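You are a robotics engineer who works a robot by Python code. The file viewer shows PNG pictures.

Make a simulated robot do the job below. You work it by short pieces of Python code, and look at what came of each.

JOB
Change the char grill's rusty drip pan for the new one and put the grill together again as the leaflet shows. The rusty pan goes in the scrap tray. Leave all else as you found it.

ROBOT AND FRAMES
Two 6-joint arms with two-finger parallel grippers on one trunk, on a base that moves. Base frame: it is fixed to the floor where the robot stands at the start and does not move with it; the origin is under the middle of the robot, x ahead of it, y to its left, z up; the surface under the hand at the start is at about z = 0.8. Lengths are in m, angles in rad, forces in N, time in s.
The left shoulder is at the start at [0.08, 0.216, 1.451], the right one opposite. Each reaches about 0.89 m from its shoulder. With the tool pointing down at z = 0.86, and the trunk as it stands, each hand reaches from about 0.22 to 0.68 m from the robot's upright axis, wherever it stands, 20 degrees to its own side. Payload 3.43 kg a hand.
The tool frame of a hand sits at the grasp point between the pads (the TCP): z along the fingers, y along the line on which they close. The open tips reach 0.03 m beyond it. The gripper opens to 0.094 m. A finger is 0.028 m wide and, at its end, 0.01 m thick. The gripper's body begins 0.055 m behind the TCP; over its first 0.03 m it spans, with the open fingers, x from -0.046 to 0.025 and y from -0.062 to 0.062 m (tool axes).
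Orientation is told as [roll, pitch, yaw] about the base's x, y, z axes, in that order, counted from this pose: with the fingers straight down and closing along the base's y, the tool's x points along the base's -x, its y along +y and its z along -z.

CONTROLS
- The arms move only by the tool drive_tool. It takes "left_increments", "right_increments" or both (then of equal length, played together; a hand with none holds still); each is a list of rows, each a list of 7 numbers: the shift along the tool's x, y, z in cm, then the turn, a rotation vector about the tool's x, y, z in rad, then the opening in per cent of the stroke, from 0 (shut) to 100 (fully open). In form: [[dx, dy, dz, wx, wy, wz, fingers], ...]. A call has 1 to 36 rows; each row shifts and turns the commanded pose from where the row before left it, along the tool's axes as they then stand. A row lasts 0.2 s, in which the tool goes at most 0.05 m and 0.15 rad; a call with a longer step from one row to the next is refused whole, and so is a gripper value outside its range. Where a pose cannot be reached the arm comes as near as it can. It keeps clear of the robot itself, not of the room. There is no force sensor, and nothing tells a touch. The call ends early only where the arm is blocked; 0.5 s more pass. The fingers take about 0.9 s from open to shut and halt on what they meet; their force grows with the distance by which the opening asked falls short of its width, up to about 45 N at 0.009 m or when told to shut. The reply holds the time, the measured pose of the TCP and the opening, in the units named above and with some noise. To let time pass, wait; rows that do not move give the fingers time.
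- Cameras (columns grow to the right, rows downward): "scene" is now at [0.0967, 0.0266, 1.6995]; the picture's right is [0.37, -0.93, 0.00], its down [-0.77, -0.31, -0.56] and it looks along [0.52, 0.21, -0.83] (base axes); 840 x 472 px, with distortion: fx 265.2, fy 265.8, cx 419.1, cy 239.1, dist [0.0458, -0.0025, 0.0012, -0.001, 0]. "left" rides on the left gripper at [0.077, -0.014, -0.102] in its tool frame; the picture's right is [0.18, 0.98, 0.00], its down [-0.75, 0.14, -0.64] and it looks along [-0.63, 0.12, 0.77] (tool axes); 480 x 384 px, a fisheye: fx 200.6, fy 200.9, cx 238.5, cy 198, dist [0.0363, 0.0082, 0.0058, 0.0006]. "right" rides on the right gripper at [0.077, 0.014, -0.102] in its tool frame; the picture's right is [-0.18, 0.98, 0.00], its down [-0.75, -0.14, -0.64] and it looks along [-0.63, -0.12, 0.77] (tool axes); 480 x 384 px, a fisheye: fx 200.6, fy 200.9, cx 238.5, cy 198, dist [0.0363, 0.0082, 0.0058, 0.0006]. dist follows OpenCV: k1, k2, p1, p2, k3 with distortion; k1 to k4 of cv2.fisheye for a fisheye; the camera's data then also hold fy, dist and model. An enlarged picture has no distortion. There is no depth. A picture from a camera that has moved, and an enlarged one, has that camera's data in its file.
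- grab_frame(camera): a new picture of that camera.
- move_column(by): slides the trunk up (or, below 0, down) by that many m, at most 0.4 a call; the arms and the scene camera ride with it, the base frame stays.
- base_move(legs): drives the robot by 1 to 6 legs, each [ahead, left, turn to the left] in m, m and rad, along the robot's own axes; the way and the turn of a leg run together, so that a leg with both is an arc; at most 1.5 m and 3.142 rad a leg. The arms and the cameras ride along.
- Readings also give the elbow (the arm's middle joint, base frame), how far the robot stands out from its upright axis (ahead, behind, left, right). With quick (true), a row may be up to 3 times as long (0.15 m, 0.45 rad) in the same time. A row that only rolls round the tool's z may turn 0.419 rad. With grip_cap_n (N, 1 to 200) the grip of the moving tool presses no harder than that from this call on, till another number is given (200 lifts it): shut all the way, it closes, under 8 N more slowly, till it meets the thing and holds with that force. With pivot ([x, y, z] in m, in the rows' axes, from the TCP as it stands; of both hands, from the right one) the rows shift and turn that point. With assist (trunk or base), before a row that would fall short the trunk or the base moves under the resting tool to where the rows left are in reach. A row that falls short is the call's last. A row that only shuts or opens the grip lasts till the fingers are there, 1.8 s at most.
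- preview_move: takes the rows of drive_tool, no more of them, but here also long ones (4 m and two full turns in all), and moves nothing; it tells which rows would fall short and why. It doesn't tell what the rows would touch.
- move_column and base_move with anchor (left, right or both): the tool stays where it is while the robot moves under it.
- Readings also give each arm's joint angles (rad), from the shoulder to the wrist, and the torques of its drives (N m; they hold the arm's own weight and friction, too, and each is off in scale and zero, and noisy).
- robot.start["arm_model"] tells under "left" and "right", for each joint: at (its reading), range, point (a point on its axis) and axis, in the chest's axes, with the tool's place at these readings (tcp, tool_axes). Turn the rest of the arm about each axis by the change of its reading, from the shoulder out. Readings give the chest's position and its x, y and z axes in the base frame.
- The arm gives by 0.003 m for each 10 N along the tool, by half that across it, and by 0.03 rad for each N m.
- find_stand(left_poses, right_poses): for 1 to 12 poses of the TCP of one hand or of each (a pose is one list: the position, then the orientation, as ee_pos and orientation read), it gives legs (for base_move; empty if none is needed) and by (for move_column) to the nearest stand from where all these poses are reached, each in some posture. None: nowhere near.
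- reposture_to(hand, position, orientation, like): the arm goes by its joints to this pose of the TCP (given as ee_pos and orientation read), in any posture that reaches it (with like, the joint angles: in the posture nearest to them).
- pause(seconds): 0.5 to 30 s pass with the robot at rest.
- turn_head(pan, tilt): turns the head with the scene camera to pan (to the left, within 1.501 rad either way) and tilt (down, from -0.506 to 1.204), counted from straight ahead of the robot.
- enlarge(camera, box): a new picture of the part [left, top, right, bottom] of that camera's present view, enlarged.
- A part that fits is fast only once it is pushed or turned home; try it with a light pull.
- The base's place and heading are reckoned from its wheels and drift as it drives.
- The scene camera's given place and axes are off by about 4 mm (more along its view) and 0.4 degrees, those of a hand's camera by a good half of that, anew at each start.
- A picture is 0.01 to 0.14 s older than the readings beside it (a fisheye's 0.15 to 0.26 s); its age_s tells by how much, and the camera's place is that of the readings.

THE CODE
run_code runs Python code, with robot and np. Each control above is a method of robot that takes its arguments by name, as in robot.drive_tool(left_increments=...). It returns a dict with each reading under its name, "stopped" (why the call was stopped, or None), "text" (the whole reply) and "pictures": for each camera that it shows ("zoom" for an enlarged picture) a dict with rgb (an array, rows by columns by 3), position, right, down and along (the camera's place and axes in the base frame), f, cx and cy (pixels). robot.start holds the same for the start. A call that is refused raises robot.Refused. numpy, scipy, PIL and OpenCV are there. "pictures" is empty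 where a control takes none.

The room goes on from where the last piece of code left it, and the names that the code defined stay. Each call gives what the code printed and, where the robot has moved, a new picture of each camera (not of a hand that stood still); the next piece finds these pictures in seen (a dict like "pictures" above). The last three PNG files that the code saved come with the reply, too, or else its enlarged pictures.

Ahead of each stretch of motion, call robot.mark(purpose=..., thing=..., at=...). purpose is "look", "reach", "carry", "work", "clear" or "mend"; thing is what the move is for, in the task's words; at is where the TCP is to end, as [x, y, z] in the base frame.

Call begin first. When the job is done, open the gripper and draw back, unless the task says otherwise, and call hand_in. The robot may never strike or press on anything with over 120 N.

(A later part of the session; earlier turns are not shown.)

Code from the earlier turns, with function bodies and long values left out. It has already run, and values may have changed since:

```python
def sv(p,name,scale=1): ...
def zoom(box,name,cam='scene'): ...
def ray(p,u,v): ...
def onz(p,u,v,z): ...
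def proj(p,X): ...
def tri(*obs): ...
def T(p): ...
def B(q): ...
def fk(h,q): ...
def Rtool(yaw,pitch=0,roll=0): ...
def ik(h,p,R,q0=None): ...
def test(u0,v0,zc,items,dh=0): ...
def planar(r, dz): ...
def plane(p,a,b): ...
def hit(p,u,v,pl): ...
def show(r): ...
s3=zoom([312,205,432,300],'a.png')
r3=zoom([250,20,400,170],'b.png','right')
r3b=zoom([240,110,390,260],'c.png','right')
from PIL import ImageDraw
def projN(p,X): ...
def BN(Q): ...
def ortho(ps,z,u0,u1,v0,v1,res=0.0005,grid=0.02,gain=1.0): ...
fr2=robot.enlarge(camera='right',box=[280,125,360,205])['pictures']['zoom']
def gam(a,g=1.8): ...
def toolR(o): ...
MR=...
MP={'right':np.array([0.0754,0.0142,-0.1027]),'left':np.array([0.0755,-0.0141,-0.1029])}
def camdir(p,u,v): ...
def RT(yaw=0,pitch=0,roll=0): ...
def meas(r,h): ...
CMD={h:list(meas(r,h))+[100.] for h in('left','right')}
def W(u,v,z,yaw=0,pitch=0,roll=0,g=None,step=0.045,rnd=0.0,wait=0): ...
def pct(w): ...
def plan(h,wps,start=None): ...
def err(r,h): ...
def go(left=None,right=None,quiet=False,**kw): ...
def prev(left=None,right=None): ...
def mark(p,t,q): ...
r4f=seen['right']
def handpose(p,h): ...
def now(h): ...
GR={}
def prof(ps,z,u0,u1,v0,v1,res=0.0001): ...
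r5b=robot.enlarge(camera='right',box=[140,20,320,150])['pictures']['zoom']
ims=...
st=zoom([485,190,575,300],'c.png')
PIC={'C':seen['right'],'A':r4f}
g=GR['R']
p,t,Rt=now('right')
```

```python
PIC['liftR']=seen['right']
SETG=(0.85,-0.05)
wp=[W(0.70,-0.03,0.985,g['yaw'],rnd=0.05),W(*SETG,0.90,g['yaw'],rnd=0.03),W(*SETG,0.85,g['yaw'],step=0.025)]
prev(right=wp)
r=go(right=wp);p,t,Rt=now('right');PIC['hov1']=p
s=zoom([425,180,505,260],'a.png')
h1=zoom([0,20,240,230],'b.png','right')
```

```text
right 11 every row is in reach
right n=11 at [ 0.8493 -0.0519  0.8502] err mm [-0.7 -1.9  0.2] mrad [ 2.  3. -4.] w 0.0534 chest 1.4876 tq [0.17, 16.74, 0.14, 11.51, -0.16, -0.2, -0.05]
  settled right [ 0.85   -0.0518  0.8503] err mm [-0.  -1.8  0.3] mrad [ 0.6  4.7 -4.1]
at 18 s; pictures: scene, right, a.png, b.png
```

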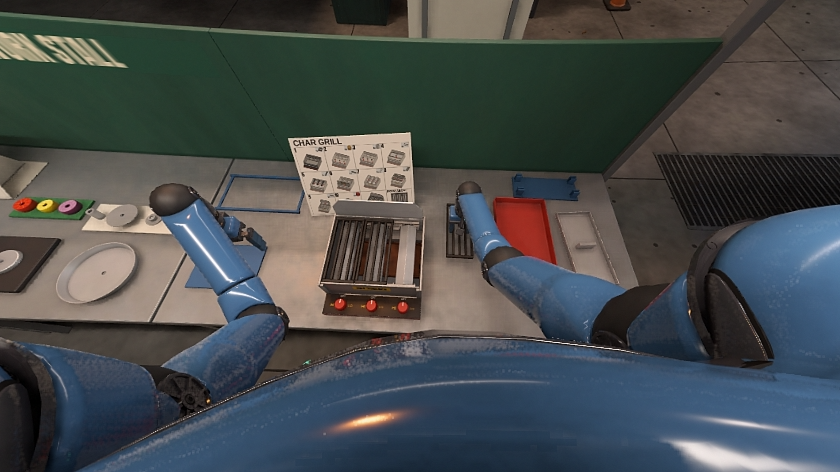

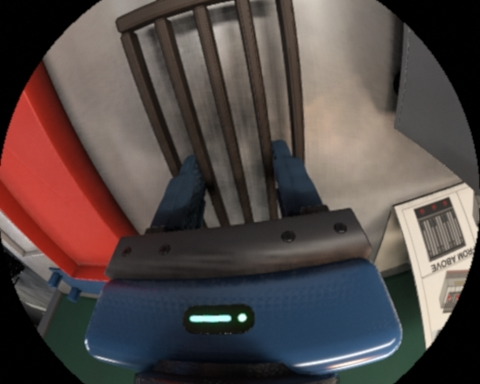

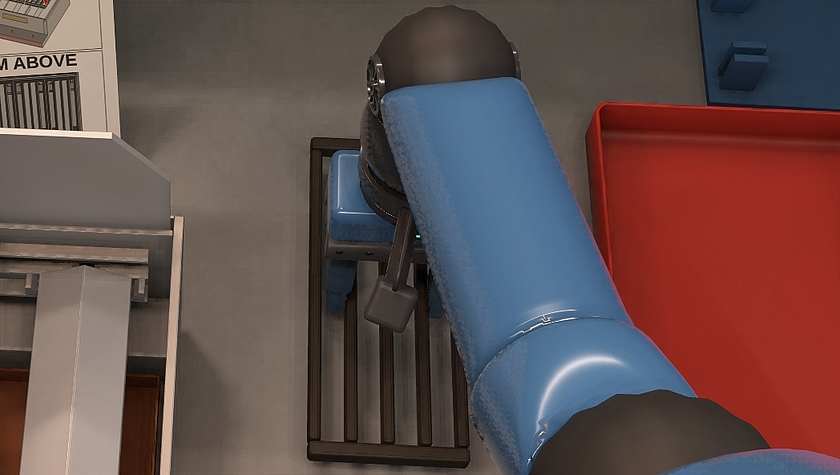

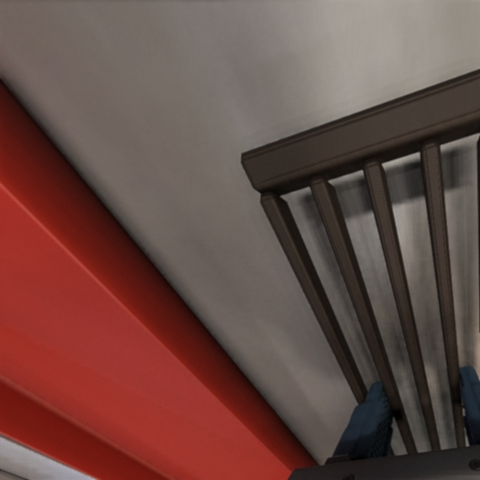

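```python
lf=zoom([390,175,480,300],'a.png','right'); sv(np.ascontiguousarray(lf['rgb'][::-1,::-1]),'a.png',2)
ft=zoom([360,40,440,150],'b.png','right')
# tray's lower left edge: hand view against the scene view
pl=plane(h1,(10,90),(300,440))
for (u,v) in((266,80),(280,250),(291,395)):
    o,d=ray(st,u,v);o=o+B((0,0.0065,0));print(T(o+d*((pl[0]-o)@pl[1])/(d@pl[1])))
ims=[np.array(ortho(ps,0.80,0.62,1.02,-0.26,-0.10,0.0005,grid=0.02,gain=1.3)) for ps in([st],[h1,PIC['hov1']],[PIC['liftR']])]
sv(np.hstack(ims),'c.png')
```

```text
[ 0.9757 -0.202   0.7947]
[ 0.7928 -0.2007  0.7968]
[ 0.6571 -0.1986  0.7995]
at 18 s; pictures: a.png, b.png, c.png
```

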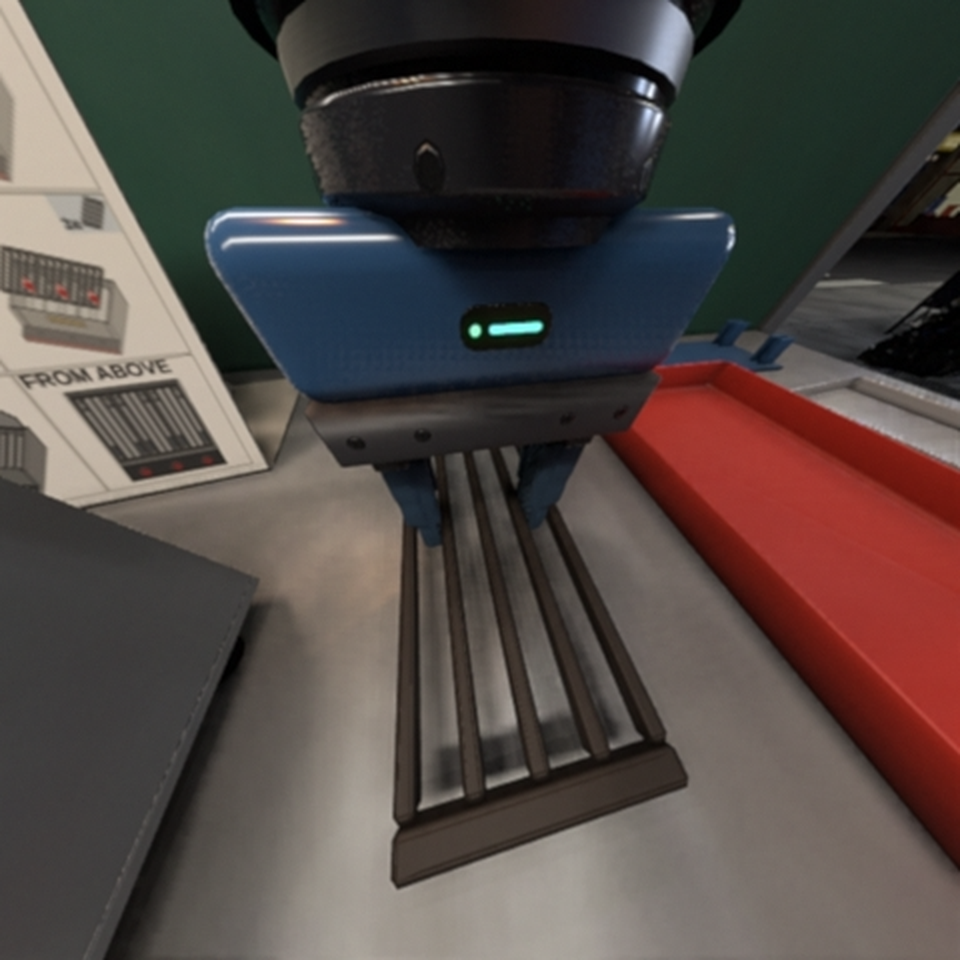

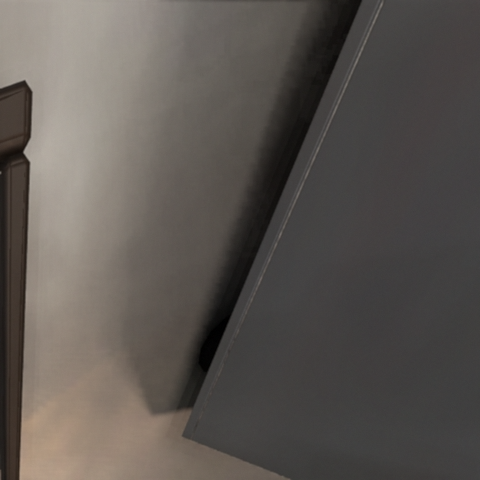

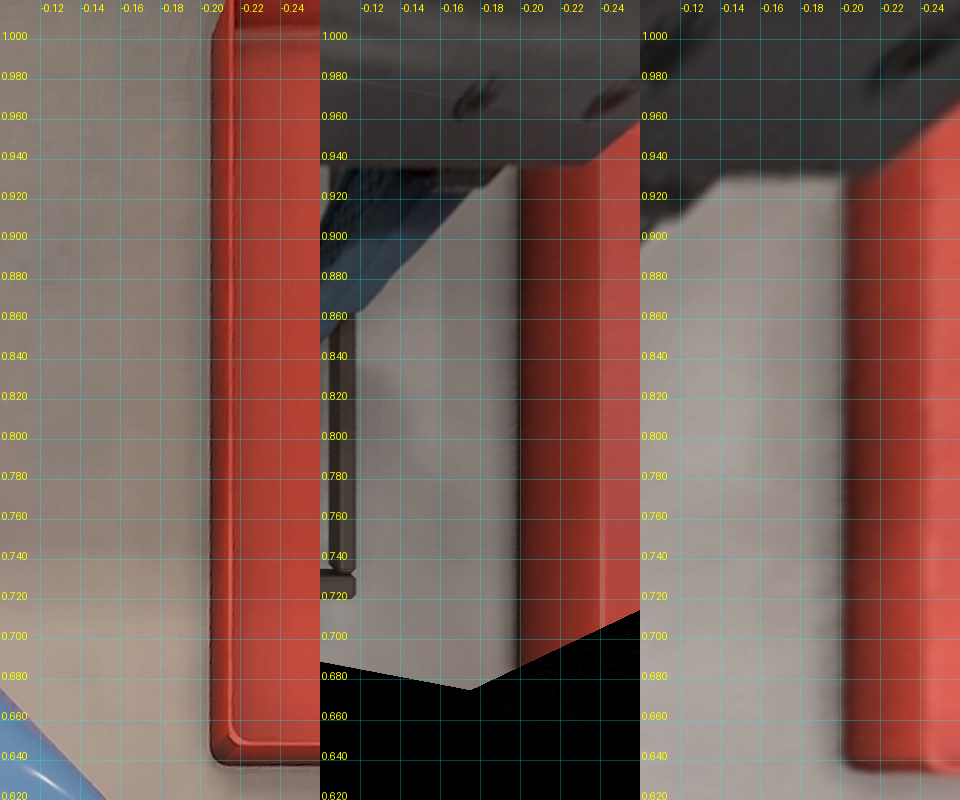

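```python
def hitu(p,u,v,U):
    return T(hit(p,u,v,(B((U,0,0)),B((1,0,0)))))
def hitv(p,u,v,V):
    return T(hit(p,u,v,(B((0,V,0)),B((0,1,0)))))
ortho([h1,ft],0.8298,0.72,0.78,-0.11,0.01,0.000125,grid=0.01,gain=1.6).save('a.png')
e=zoom([440,245,480,265],'b.png')
print(T(h1['position']))
```

```text
[ 0.7751 -0.0375  0.9534]
at 18 s; pictures: a.png, b.png
```

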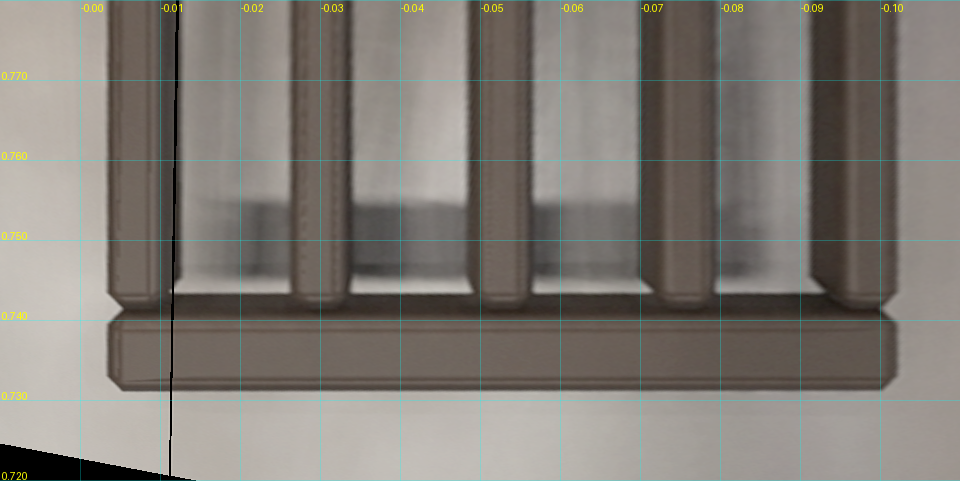

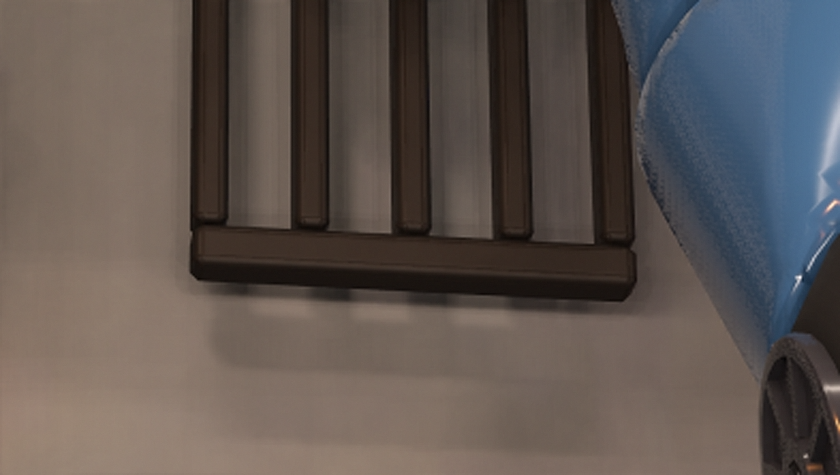

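```python
GO=pct(0.0584)
g=GR['R'];g['set']=(*SETG,0.8305)
r=go(right=[W(*g['set'],g['yaw'],step=0.008)]);p,t,Rt=now('right');g['setmeas']=(t,Rt)
mark('clear','right grate',(*SETG,0.87))
r=go(right=[W(*g['set'],g['yaw'],g=GO)]);p,t,Rt=now('right');PIC['relR']=p
GR['M']=dict(u=0.701,v=0.2424,z=0.9465,yaw=0.002)
m=GR['M']
mark('reach','middle grate',(m['u'],m['v'],m['z']))
wp=[W(*SETG,0.87,0.002,step=0.02,rnd=0.015),W(0.74,-0.02,0.99,0.002,rnd=0.06),W(m['u'],m['v'],0.99,0.002,rnd=0.02),W(m['u'],m['v'],0.968,0.002,step=0.02)]
prev(right=wp)
r=go(right=wp);p,t,Rt=now('right');PIC['hovM']=p
def hz(h,box): return robot.enlarge(camera=h,box=box)['pictures']['zoom']
def hshots(h):
    return [hz(h,b) for b in([150,40,330,220],[110,0,270,100],[240,0,400,100],[60,60,200,240],[300,60,440,240])]
def cross(im,u,v,u1,v1,res,col=(255,0,0)):
    d=ImageDraw.Draw(im);x=(v1-v)/res;y=(u1-u)/res;d.line([(x,y-25),(x,y+25)],fill=col);d.line([(x-25,y),(x+25,y)],fill=col)
PIC['hovMz']=hshots('right')
im=ortho(PIC['hovMz']+[p],0.926,0.57,0.72,m['v']-0.08,m['v']+0.12,0.0002,grid=0.01,gain=1.5);cross(im,T(t)[0],T(t)[1]-0.0009,0.72,m['v']+0.12,0.0002);im.save('a.png')
s=zoom([425,180,505,275],'b.png')
```

```text
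right n=4 at [ 0.8499 -0.0517  0.8318] err mm [-0.1 -1.7  1.3] mrad [ 2.  3. -4.] w 0.0534 chest 1.4876 tq [0.73, 16.3, 0.46, 11.82, -0.15, -0.24, -0.13]
  settled right [ 0.8478 -0.0511  0.8324] err mm [-2.2 -1.1  1.9] mrad [ 1.9  5.1 -5. ]
right n=1 at [ 0.8489 -0.0514  0.8316] err mm [-1.1 -1.4  1.1] mrad [ 2.  3. -4.] w 0.0585 chest 1.4882 tq [0.13, 13.97, 0.3, 7.66, -0.11, -0.08, -0.16]
  settled right [ 0.8489 -0.0534  0.8302] err mm [-1.1 -3.4 -0.3] mrad [ 1.   4.2 -3.3]
right 13 every row is in reach
right n=13 at [0.7042 0.2425 0.9698] err mm [3.2 0.1 1.8] mrad [ 2.  3. -4.] w 0.0585 chest 1.487 tq [0.79, 13.12, 0.41, 9.67, -0.04, -0.07, -0.16]
  settled right [0.7013 0.2412 0.9681] err mm [ 0.3 -1.2  0.1] mrad [ 0.9  5.4 -4.2]
at 24 s; pictures: scene, right, a.png, b.png
```

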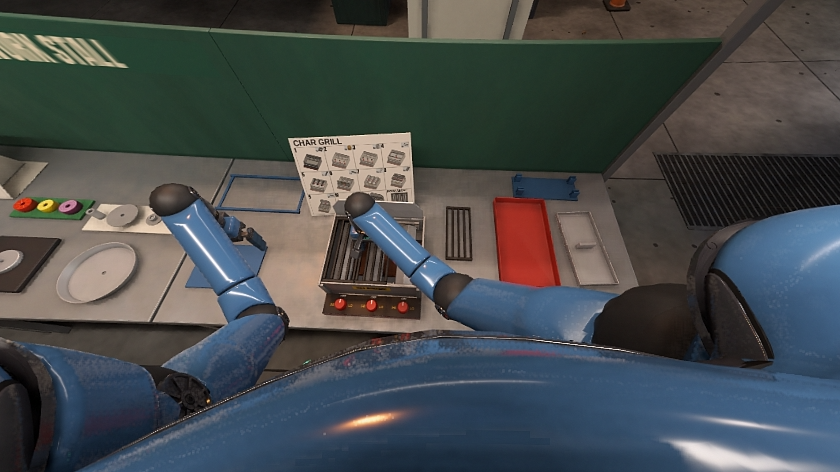

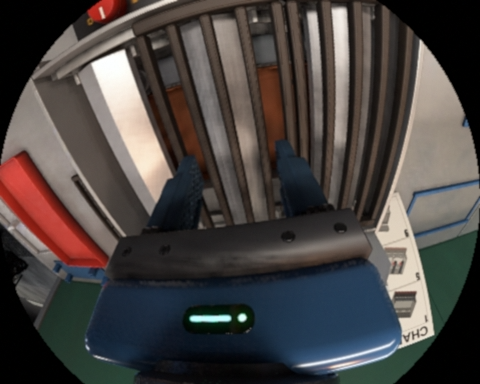

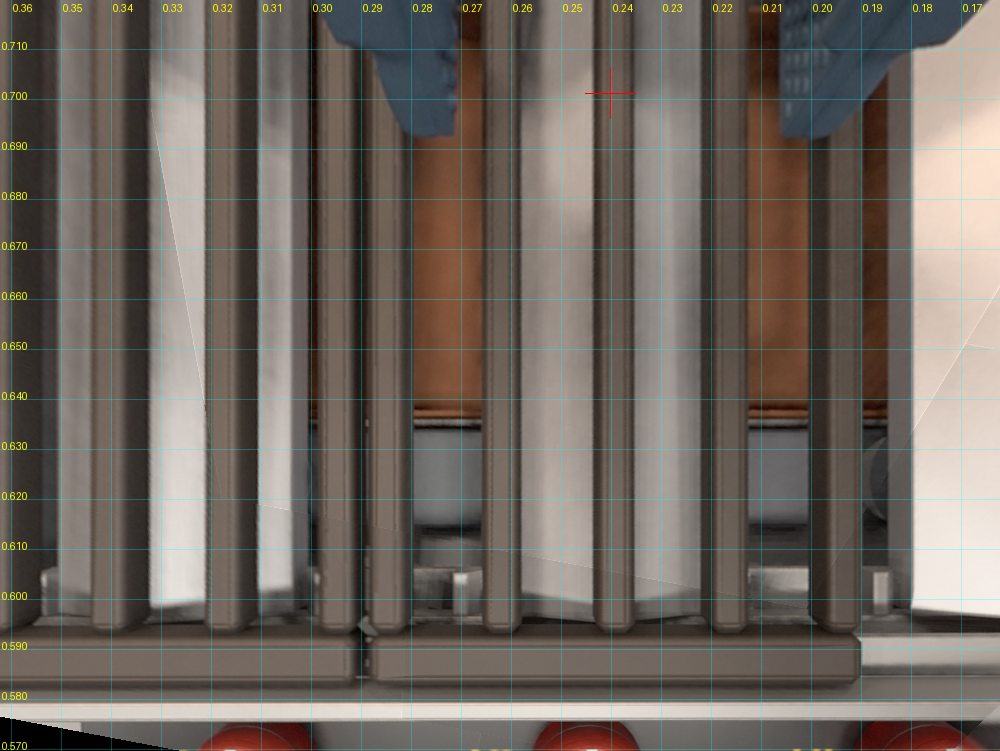

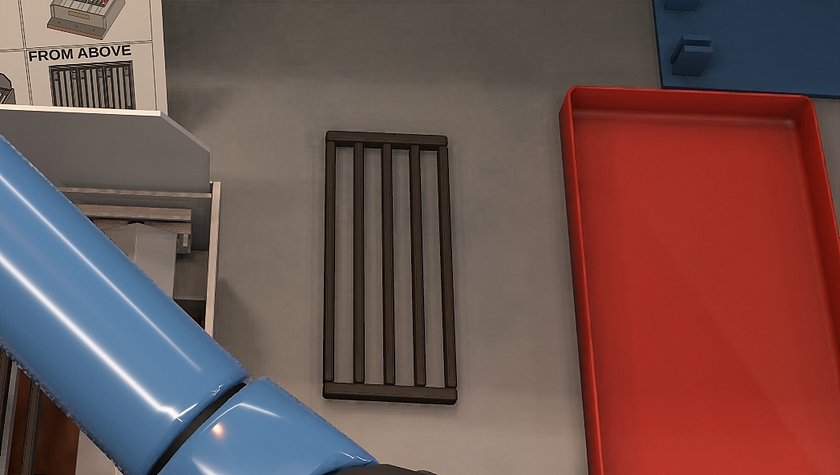

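```python
def ashand(p,h,pos=(0,0,0),R=None):
    # the picture as if the TCP stood exactly at pos (table frame) with orientation R, finger offset removed
    R=RT() if R is None else R
    q=dict(p);Rc=R@MR[h];q['position']=B(pos)+R@(MP[h]+FOFF[h]);q['right'],q['down'],q['along']=Rc.T;return q
FOFF={'right':np.array([0.0002,0.0009,0]),'left':np.array([0.0026,0.002,0])}
ims=[np.array(ortho(ashand(PIC[k],'right'),-0.0205,-0.125,0.02,-0.06,0.06,0.00025,grid=0.01,gain=1.5))[:578,:478] for k in('C','hov1','relR')]
sv(np.hstack(ims),'a.png')
m['v']=0.2420
r=go(right=[W(m['u'],m['v'],m['z'],0.002,step=0.012)]);p,t,Rt=now('right');PIC['Mdown']=p
ims=[np.array(ortho(ashand(PIC[k],'right'),-0.0205,-0.125,0.02,-0.06,0.06,0.00025,grid=0.01,gain=1.5))[:578,:478] for k in('Mdown',)]
sv(np.hstack(ims),'b.png')
```

```text
right n=3 at [0.7034 0.2415 0.9479] err mm [ 2.4 -0.5  1.4] mrad [ 2.  3. -4.] w 0.0585 chest 1.4858 tq [0.2, 12.79, 0.12, 9.33, -0.09, -0.2, -0.01]
  settled right [0.7017 0.2419 0.9469] err mm [ 0.7 -0.1  0.4] mrad [ 2.7  4.8 -4.7]
at 25 s; pictures: scene, right, a.png, b.png
```

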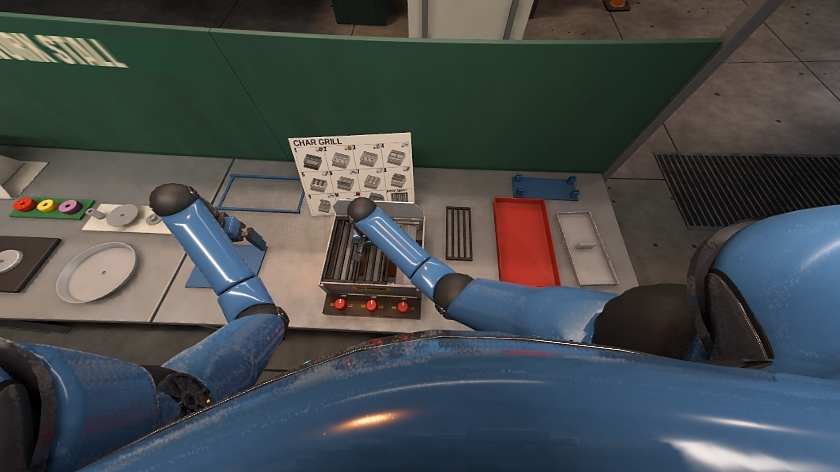

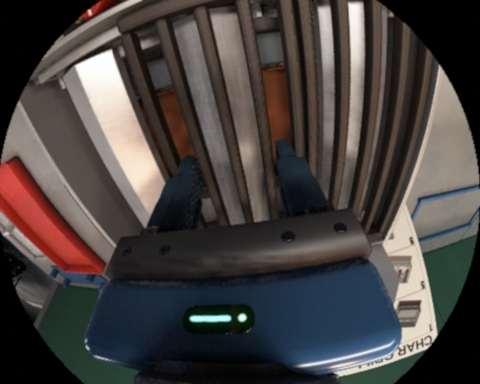

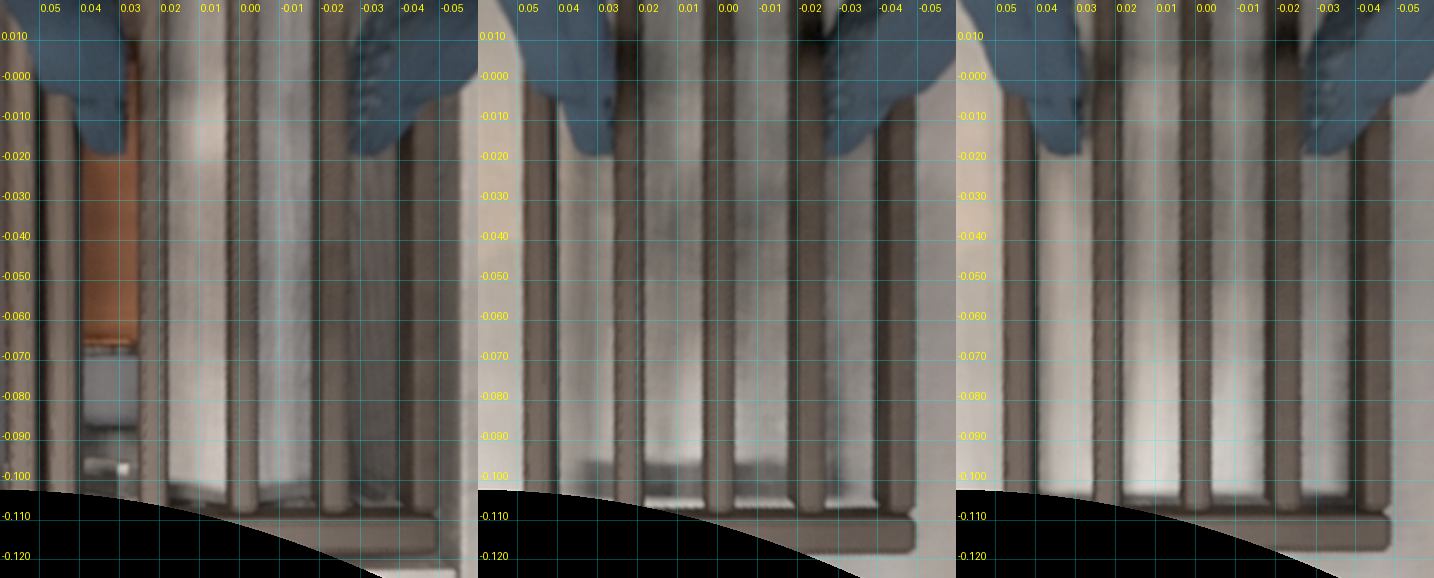

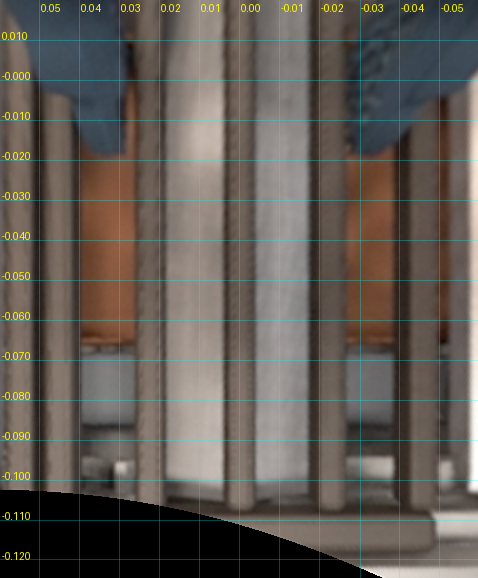

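```python
def grate_out(g,name,zset):
    r=go(right=[W(g['u'],g['v'],g['z'],0.002,g=pct(0.040))])
    assert 0.051<r['right_width']<0.056
    g['set']=(*SETG,zset)
    mark('carry',name,g['set'])
    wp=[W(g['u'],g['v'],0.99,0.002,step=0.012,rnd=0.012),W(0.70,-0.03,0.99,0.002,rnd=0.05),W(*SETG,zset+0.06,0.002,rnd=0.03),W(*SETG,zset+0.018,0.002,step=0.025,rnd=0.005),W(*SETG,zset,0.002,step=0.008)]
    r=go(right=wp);p,t,Rt=now('right');g['held']=p
    assert 0.051<r['right_width']<0.056
def grate_rel(g,name):
    mark('clear',name,(*SETG,g['set'][2]+0.04))
    r=go(right=[W(*g['set'],0.002,g=GO)]);p,t,Rt=now('right');g['rel']=p
def to_grate(m,name):
    mark('reach',name,(m['u'],m['v'],m['z']))
    z=T(CMD['right'][0])[2]
    wp=[W(*SETG,z+0.04,0.002,step=0.02,rnd=0.015),W(0.74,-0.02,0.99,0.002,rnd=0.06),W(m['u'],m['v'],0.99,0.002,rnd=0.02),W(m['u'],m['v'],0.968,0.002,step=0.02)]
    prev(right=wp);r=go(right=wp);p,t,Rt=now('right');return p
def hview(ps,h,z,u0=-0.125,u1=0.02,v0=-0.06,v1=0.06,res=0.00025,R=None,gain=1.5):
    if isinstance(ps,dict): ps=[ps]
    return np.array(ortho([ashand(p,h,R=R) for p in ps],z,u0,u1,v0,v1,res,grid=0.01,gain=gain))[:int((u1-u0)/res)-1,:int((v1-v0)/res)-1]
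grate_out(m,'middle grate',0.8405)
grate_rel(m,'middle grate')
GR['L']=dict(u=0.701,v=0.3437,z=0.9465,yaw=0.002);l=GR['L']
p=to_grate(l,'left grate');PIC['hovLz']=hshots('right')+[p]
sv(np.hstack([hview(m['held'],'right',-0.0205),hview(m['rel'],'right',-0.0205),hview(PIC['hovLz'],'right',-0.042)]),'a.png')
s=zoom([425,180,505,275],'b.png')
```

```text
right n=1 at [0.7034 0.2413 0.9475] err mm [ 2.4 -0.7  1. ] mrad [ 2.  3. -4.] w 0.0539 chest 1.4858 tq [0.2, 13.24, 0.22, 11.31, -0.32, 0.21, -0.04]
right n=18 at [ 0.8509 -0.0522  0.8423] err mm [ 0.9 -2.2  1.8] mrad [ 2.  3. -4.] w 0.0539 chest 1.4871 tq [0.25, 16.12, 0.14, 11.23, 0.02, -0.08, -0.2]
  settled right [ 0.8496 -0.052   0.8417] err mm [-0.4 -2.   1.2] mrad [ 1.5  5.2 -3.7]
right n=1 at [ 0.8509 -0.0513  0.8406] err mm [ 0.9 -1.3  0.1] mrad [ 2.  3. -4.] w 0.0589 chest 1.4886 tq [0.15, 13.53, 0.26, 7.98, -0.19, -0.11, -0.13]
  settled right [ 0.8489 -0.0518  0.8412] err mm [-1.1 -1.8  0.7] mrad [ 2.8  3.8 -4.4]
right 15 every row is in reach
right n=15 at [0.7033 0.3426 0.97  ] err mm [ 2.3 -1.1  2. ] mrad [ 2.  3. -4.] w 0.0589 chest 1.4886 tq [0.34, 16.65, 0.21, 9.17, -0.17, -0.07, -0.09]
  settled right [0.7013 0.3432 0.9692] err mm [ 0.3 -0.5  1.2] mrad [ 2.7  4.3 -4.3]
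at 35 s; pictures: scene, right, a.png, b.png
```

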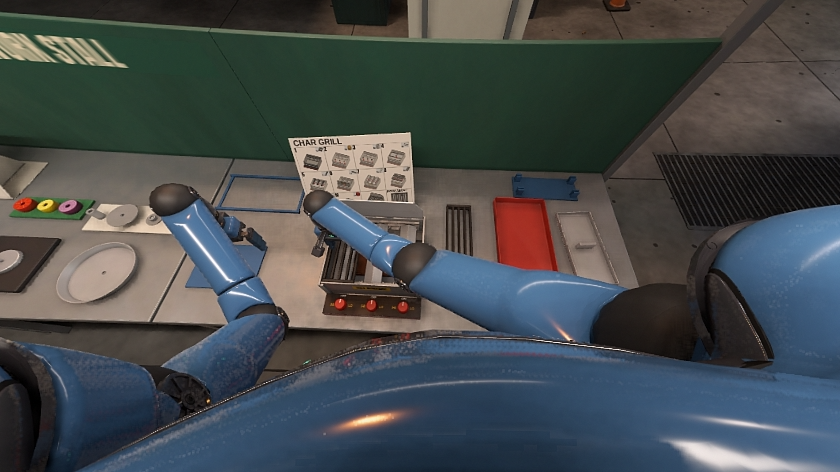

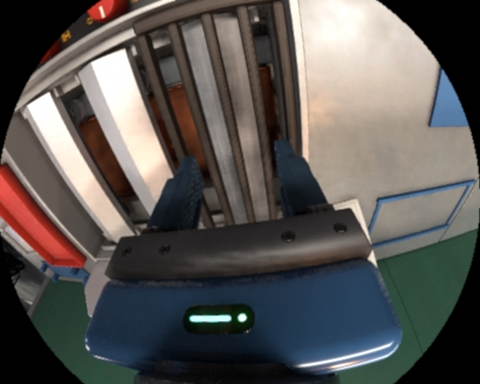

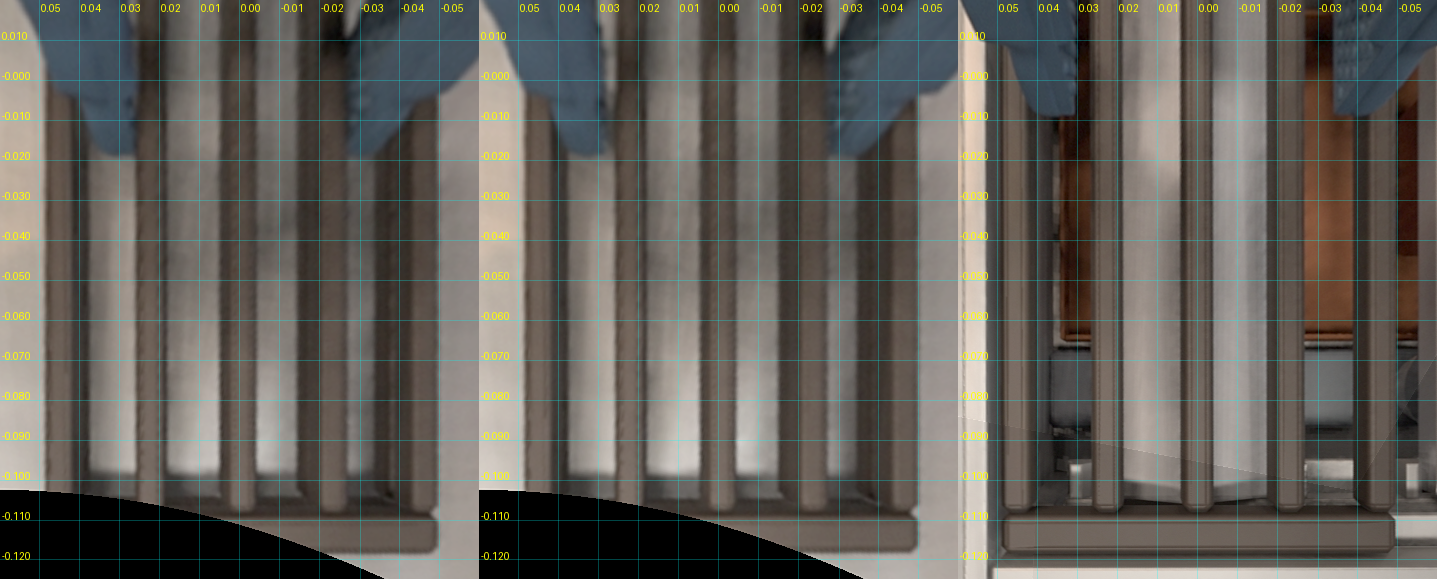

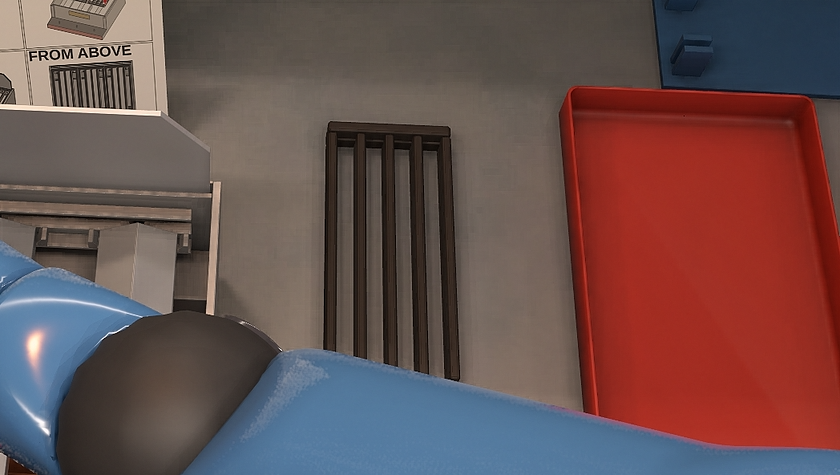

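```python
l['v']=0.3440
r=go(right=[W(l['u'],l['v'],l['z'],0.002,step=0.012)]);p,t,Rt=now('right');l['down']=p
grate_out(l,'left grate',0.8513)
grate_rel(l,'left grate')
r=go(right=[W(*SETG,0.89,0.002,step=0.02,rnd=0.015),W(0.74,-0.06,0.99,0.002)]);p,t,Rt=now('right')
sv(np.hstack([hview(l['down'],'right',-0.0205),hview(l['held'],'right',-0.0205),hview(l['rel'],'right',-0.0205)]),'a.png')
s6=zoom([315,208,428,298],'b.png')
s6a=hz('scene',[325,210,425,255]);s6b=hz('scene',[318,255,424,298])
ortho([s6a,s6b,s6],0.905,0.56,0.86,0.06,0.41,0.00035,gain=1.2).save('c.png')
```

```text
right n=3 at [0.7044 0.3444 0.9486] err mm [3.4 0.4 2.1] mrad [ 2.  3. -4.] w 0.0589 chest 1.4886 tq [0.72, 15.91, 0.23, 9.01, -0.11, -0.18, -0.16]
  settled right [0.7023 0.3453 0.9487] err mm [1.3 1.3 2.2] mrad [ 2.5  4.2 -4.3]
right n=1 at [0.7047 0.3439 0.9481] err mm [ 3.7 -0.1  1.6] mrad [ 0.  4. -4.] w 0.0537 chest 1.4886 tq [-0.17, 17.7, 0.14, 8.23, -0.1, -0.05, 0.01]
right n=20 at [ 0.8508 -0.051   0.8553] err mm [ 0.8 -1.   4. ] mrad [ 2.  4. -4.] w 0.0537 chest 1.4888 tq [0.24, 14.25, 0.26, 10.88, 0.05, -0.06, -0.1]
  settled right [ 0.8508 -0.0503  0.8539] err mm [ 0.8 -0.3  2.6] mrad [ 1.7  5.7 -3.7]
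right n=1 at [ 0.8504 -0.0527  0.8522] err mm [ 0.4 -2.7  0.9] mrad [ 0.  4. -4.] w 0.0588 chest 1.4886 tq [0.1, 13.13, 0.04, 7.95, -0.1, -0.16, -0.16]
  settled right [ 0.8477 -0.051   0.8515] err mm [-2.3 -1.   0.2] mrad [ 0.3  4.9 -1.9]
right n=7 at [ 0.7392 -0.0632  0.9911] err mm [-0.8 -3.2  1.1] mrad [ 0.  3. -4.] w 0.0588 chest 1.4886 tq [0.64, 8.71, -0.06, 8.64, -0.12, -0.22, -0.13]
  settled right [ 0.7386 -0.0624  0.9901] err mm [-1.4 -2.4  0.1] mrad [ 0.9  3.1 -2.7]
at 45 s; pictures: scene, right, a.png, b.png, c.png
```

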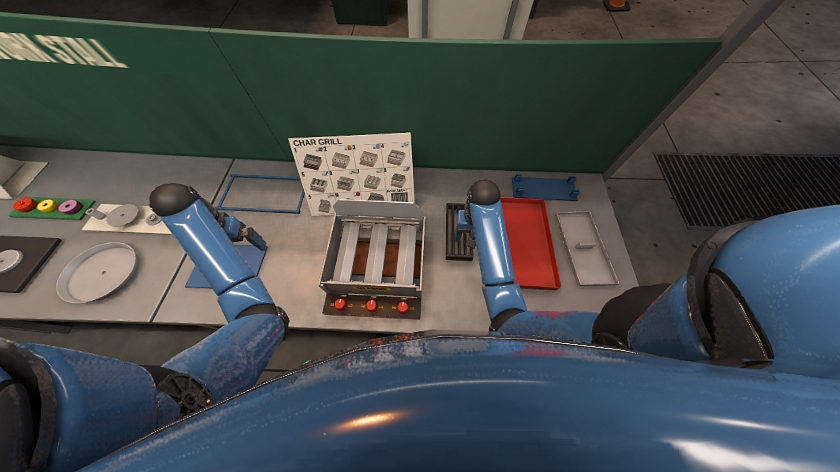

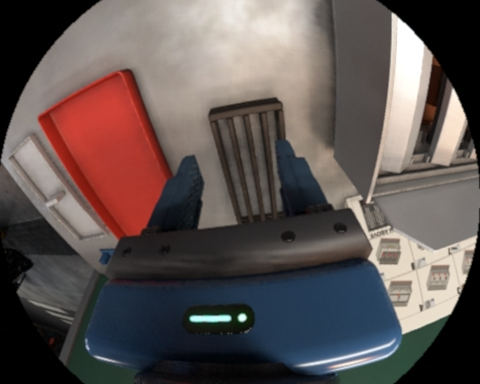

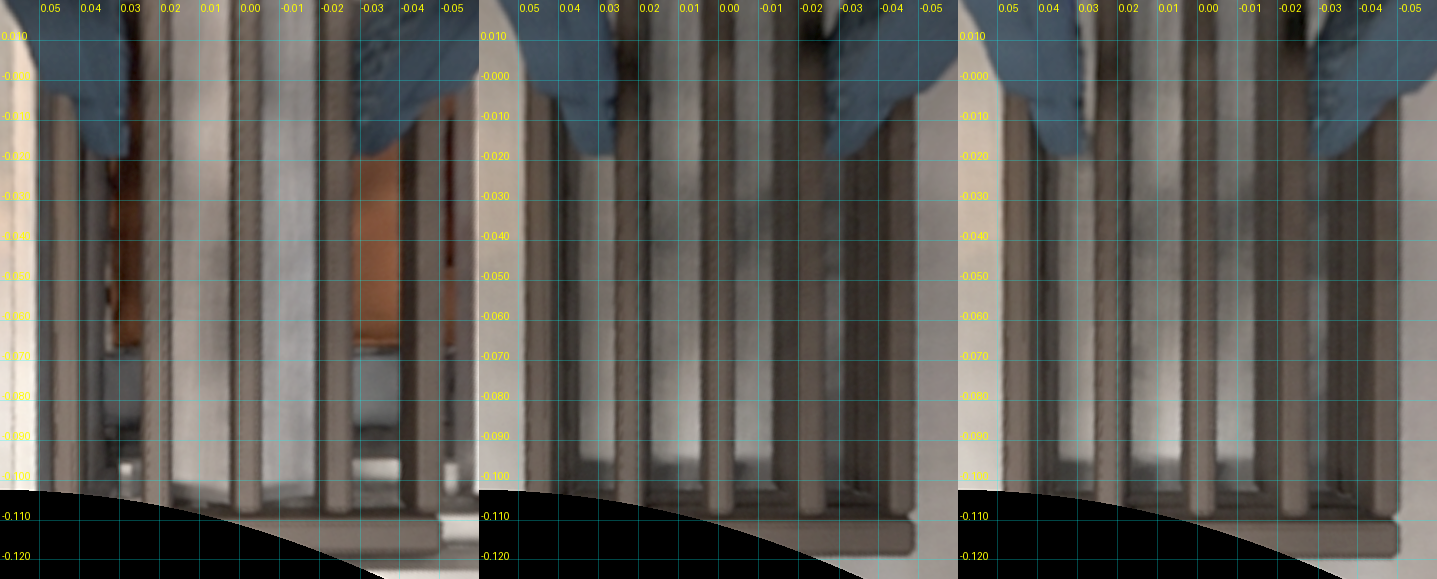

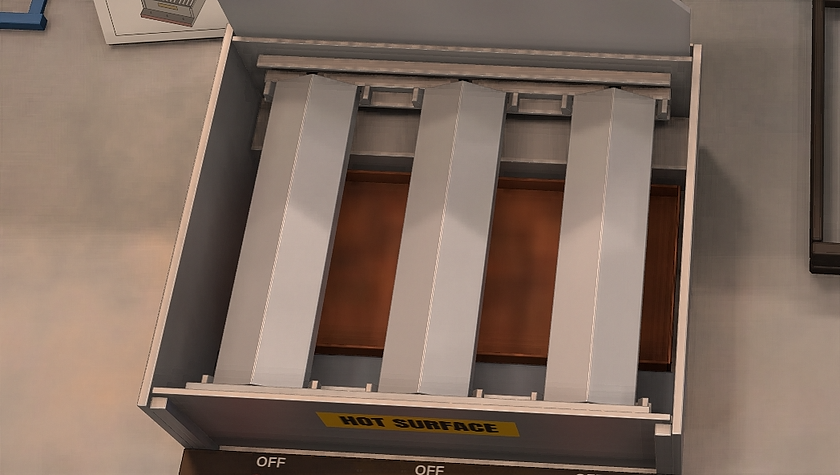

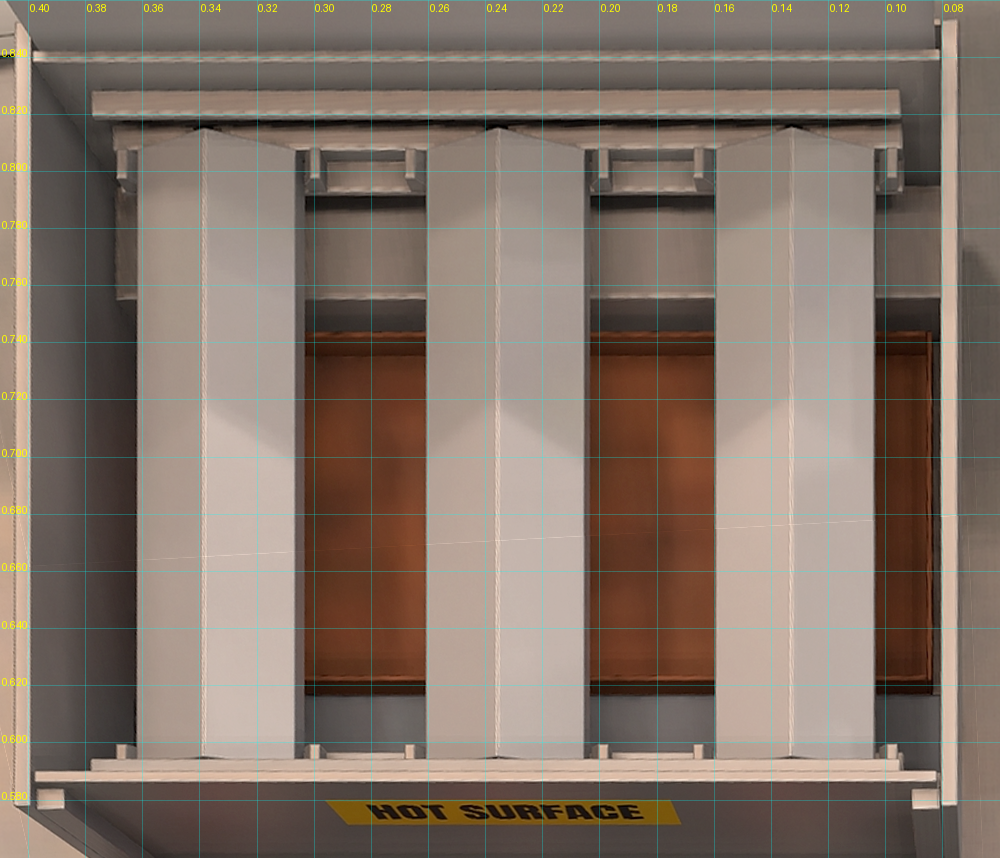

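```python
for u,v in((582,122),(610,114),(650,116),(675,150),(700,196),(760,200),(795,240),(830,290),(940,420)):
    d=MR['right']@camdir(fr2,u-480,v);o=MP['right']+FOFF['right']
    print((u,v),[np.round((o+d*(x-o[0])/d[0]-[0,0.0475,0])*1e3,1) for x in(0.014,0.011)])
PIC['wait']=seen['right']
ra=zoom([370,0,480,200],'a.png','right')
sv(PIC['hovLz'][3]['rgb'],'b.png',2)
def SC(p,off=(0,0.0062,0)):
    q=dict(p);q['position']=p['position']+B(off);return q
sv(np.hstack([np.array(ortho(q,0.90,0.57,0.84,0.07,0.21,0.0003,grid=0.01,gain=1.2)) for q in([SC(s6a),SC(s6b)],PIC['hovLz'],[ra,PIC['wait']])]),'c.png')
```

```text
(582, 122) [array([14. , -0. , 29.8]), array([11. ,  1.6, 36.2])]
(610, 114) [array([14. ,  4.2, 30.8]), array([11. ,  5.9, 37.3])]
(650, 116) [array([14. ,  8.9, 27.9]), array([11. , 10.9, 34.2])]
(675, 150) [array([14. ,  8.8, 16.6]), array([11. , 10.8, 22.4])]
(700, 196) [array([14. ,  7.8,  3.8]), array([11. ,  9.8,  9. ])]
(760, 200) [array([14. , 13.6,  0.6]), array([11. , 15.9,  5.7])]
(795, 240) [array([14. , 13.8, -8.9]), array([11. , 16. , -4.4])]
(830, 290) [array([ 14. ,  13.2, -19.1]), array([ 11. ,  15.4, -15. ])]
(940, 420) [array([ 14. ,  13.4, -39.9]), array([ 11. ,  15.6, -36.8])]
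at 45 s; pictures: a.png, b.png, c.png
```

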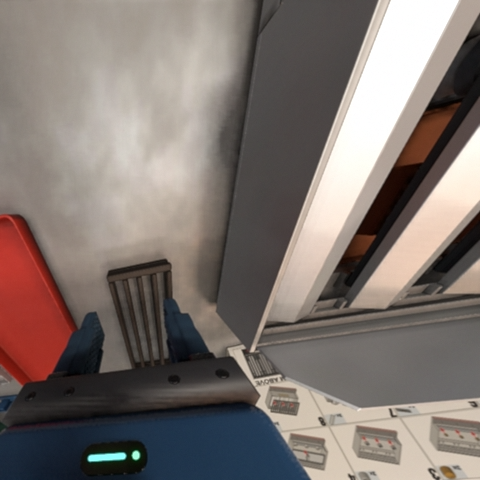

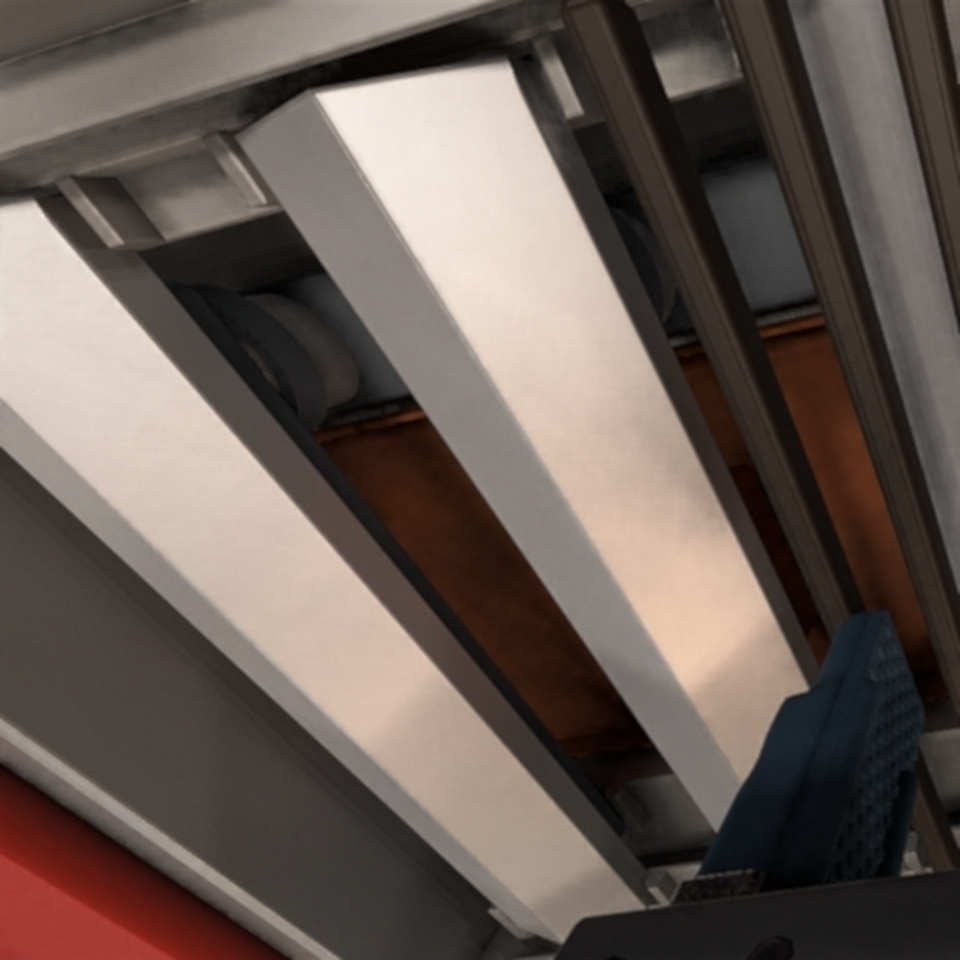

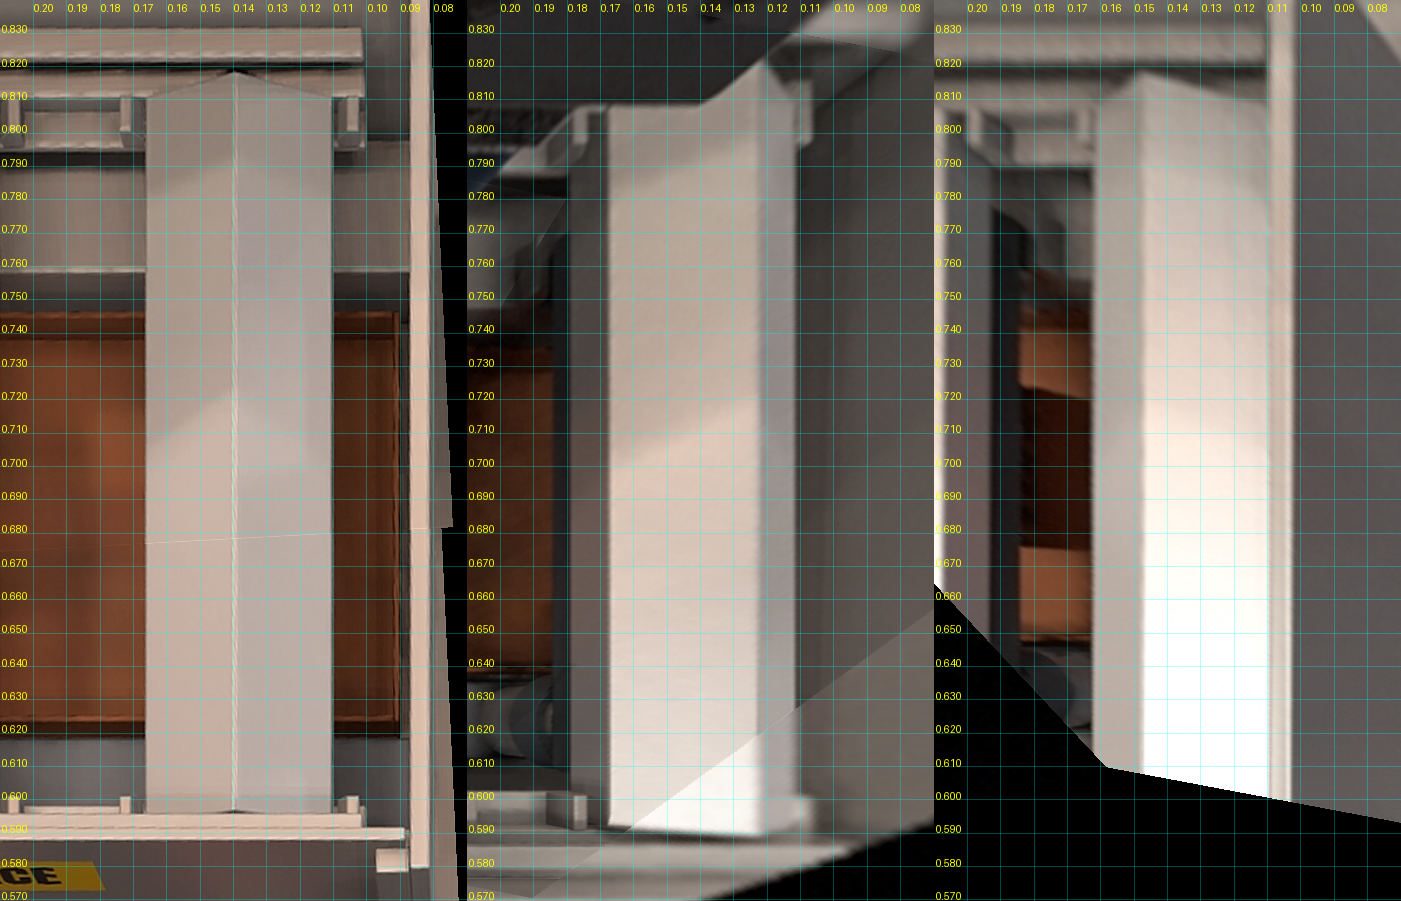

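```python
p,t,Rt=now('left');CMD['left'][0]=t;CMD['left'][1]=Rt
def FC(p,h):
    # apply the finger-based offset to a hand picture
    q=dict(p);t,Rt=handpose(p,h);q['position']=p['position']+Rt@FOFF[h];return q
ortho([FC(p,'left')],0.80,0.44,0.86,0.36,0.80,0.0006,grid=0.02).save('b.png')
RD={k:dict(u=0.700,v=v,z=0.9195) for k,v in(('L',0.3435),('M',0.2415),('R',0.1395))}
RO=pct(0.064)
d=RD['L']
mark('reach','left radiant',(d['u'],d['v'],d['z']))
wp=[W(d['u'],d['v']+0.03,1.0,0,g=RO,rnd=0.03),W(d['u'],d['v'],0.968,0,step=0.025)]
prev(left=wp);r=go(left=wp);p,t,Rt=now('left')
PIC['hovRL']=[hz('left',b) for b in([150,40,330,220],[210,0,370,100],[80,0,240,100],[280,60,420,240],[40,60,180,240])]+[p]
sv(hview(PIC['hovRL'],'left',0.899-0.968,-0.135,0.125,-0.16,0.08,0.00025,gain=1.1),'a.png')
```

```text
settled left [0.6405 0.5935 1.0535] err mm [ 2.3 -0.3 -1.1] mrad [-1.1  2.4 -2.2]
left 8 every row is in reach
left n=8 at [0.7026 0.3458 0.9683] err mm [2.6 2.3 0.3] mrad [-4.  4.  3.] w 0.0641 chest 1.4886 tq [-1.99, 10.56, -0.26, 8.66, 0.04, -0.06, -0.28]
  settled left [0.7    0.3453 0.9683] err mm [0.  1.8 0.3] mrad [-2.7  4.1  3.4]
at 47 s; pictures: scene, left, b.png, a.png
```

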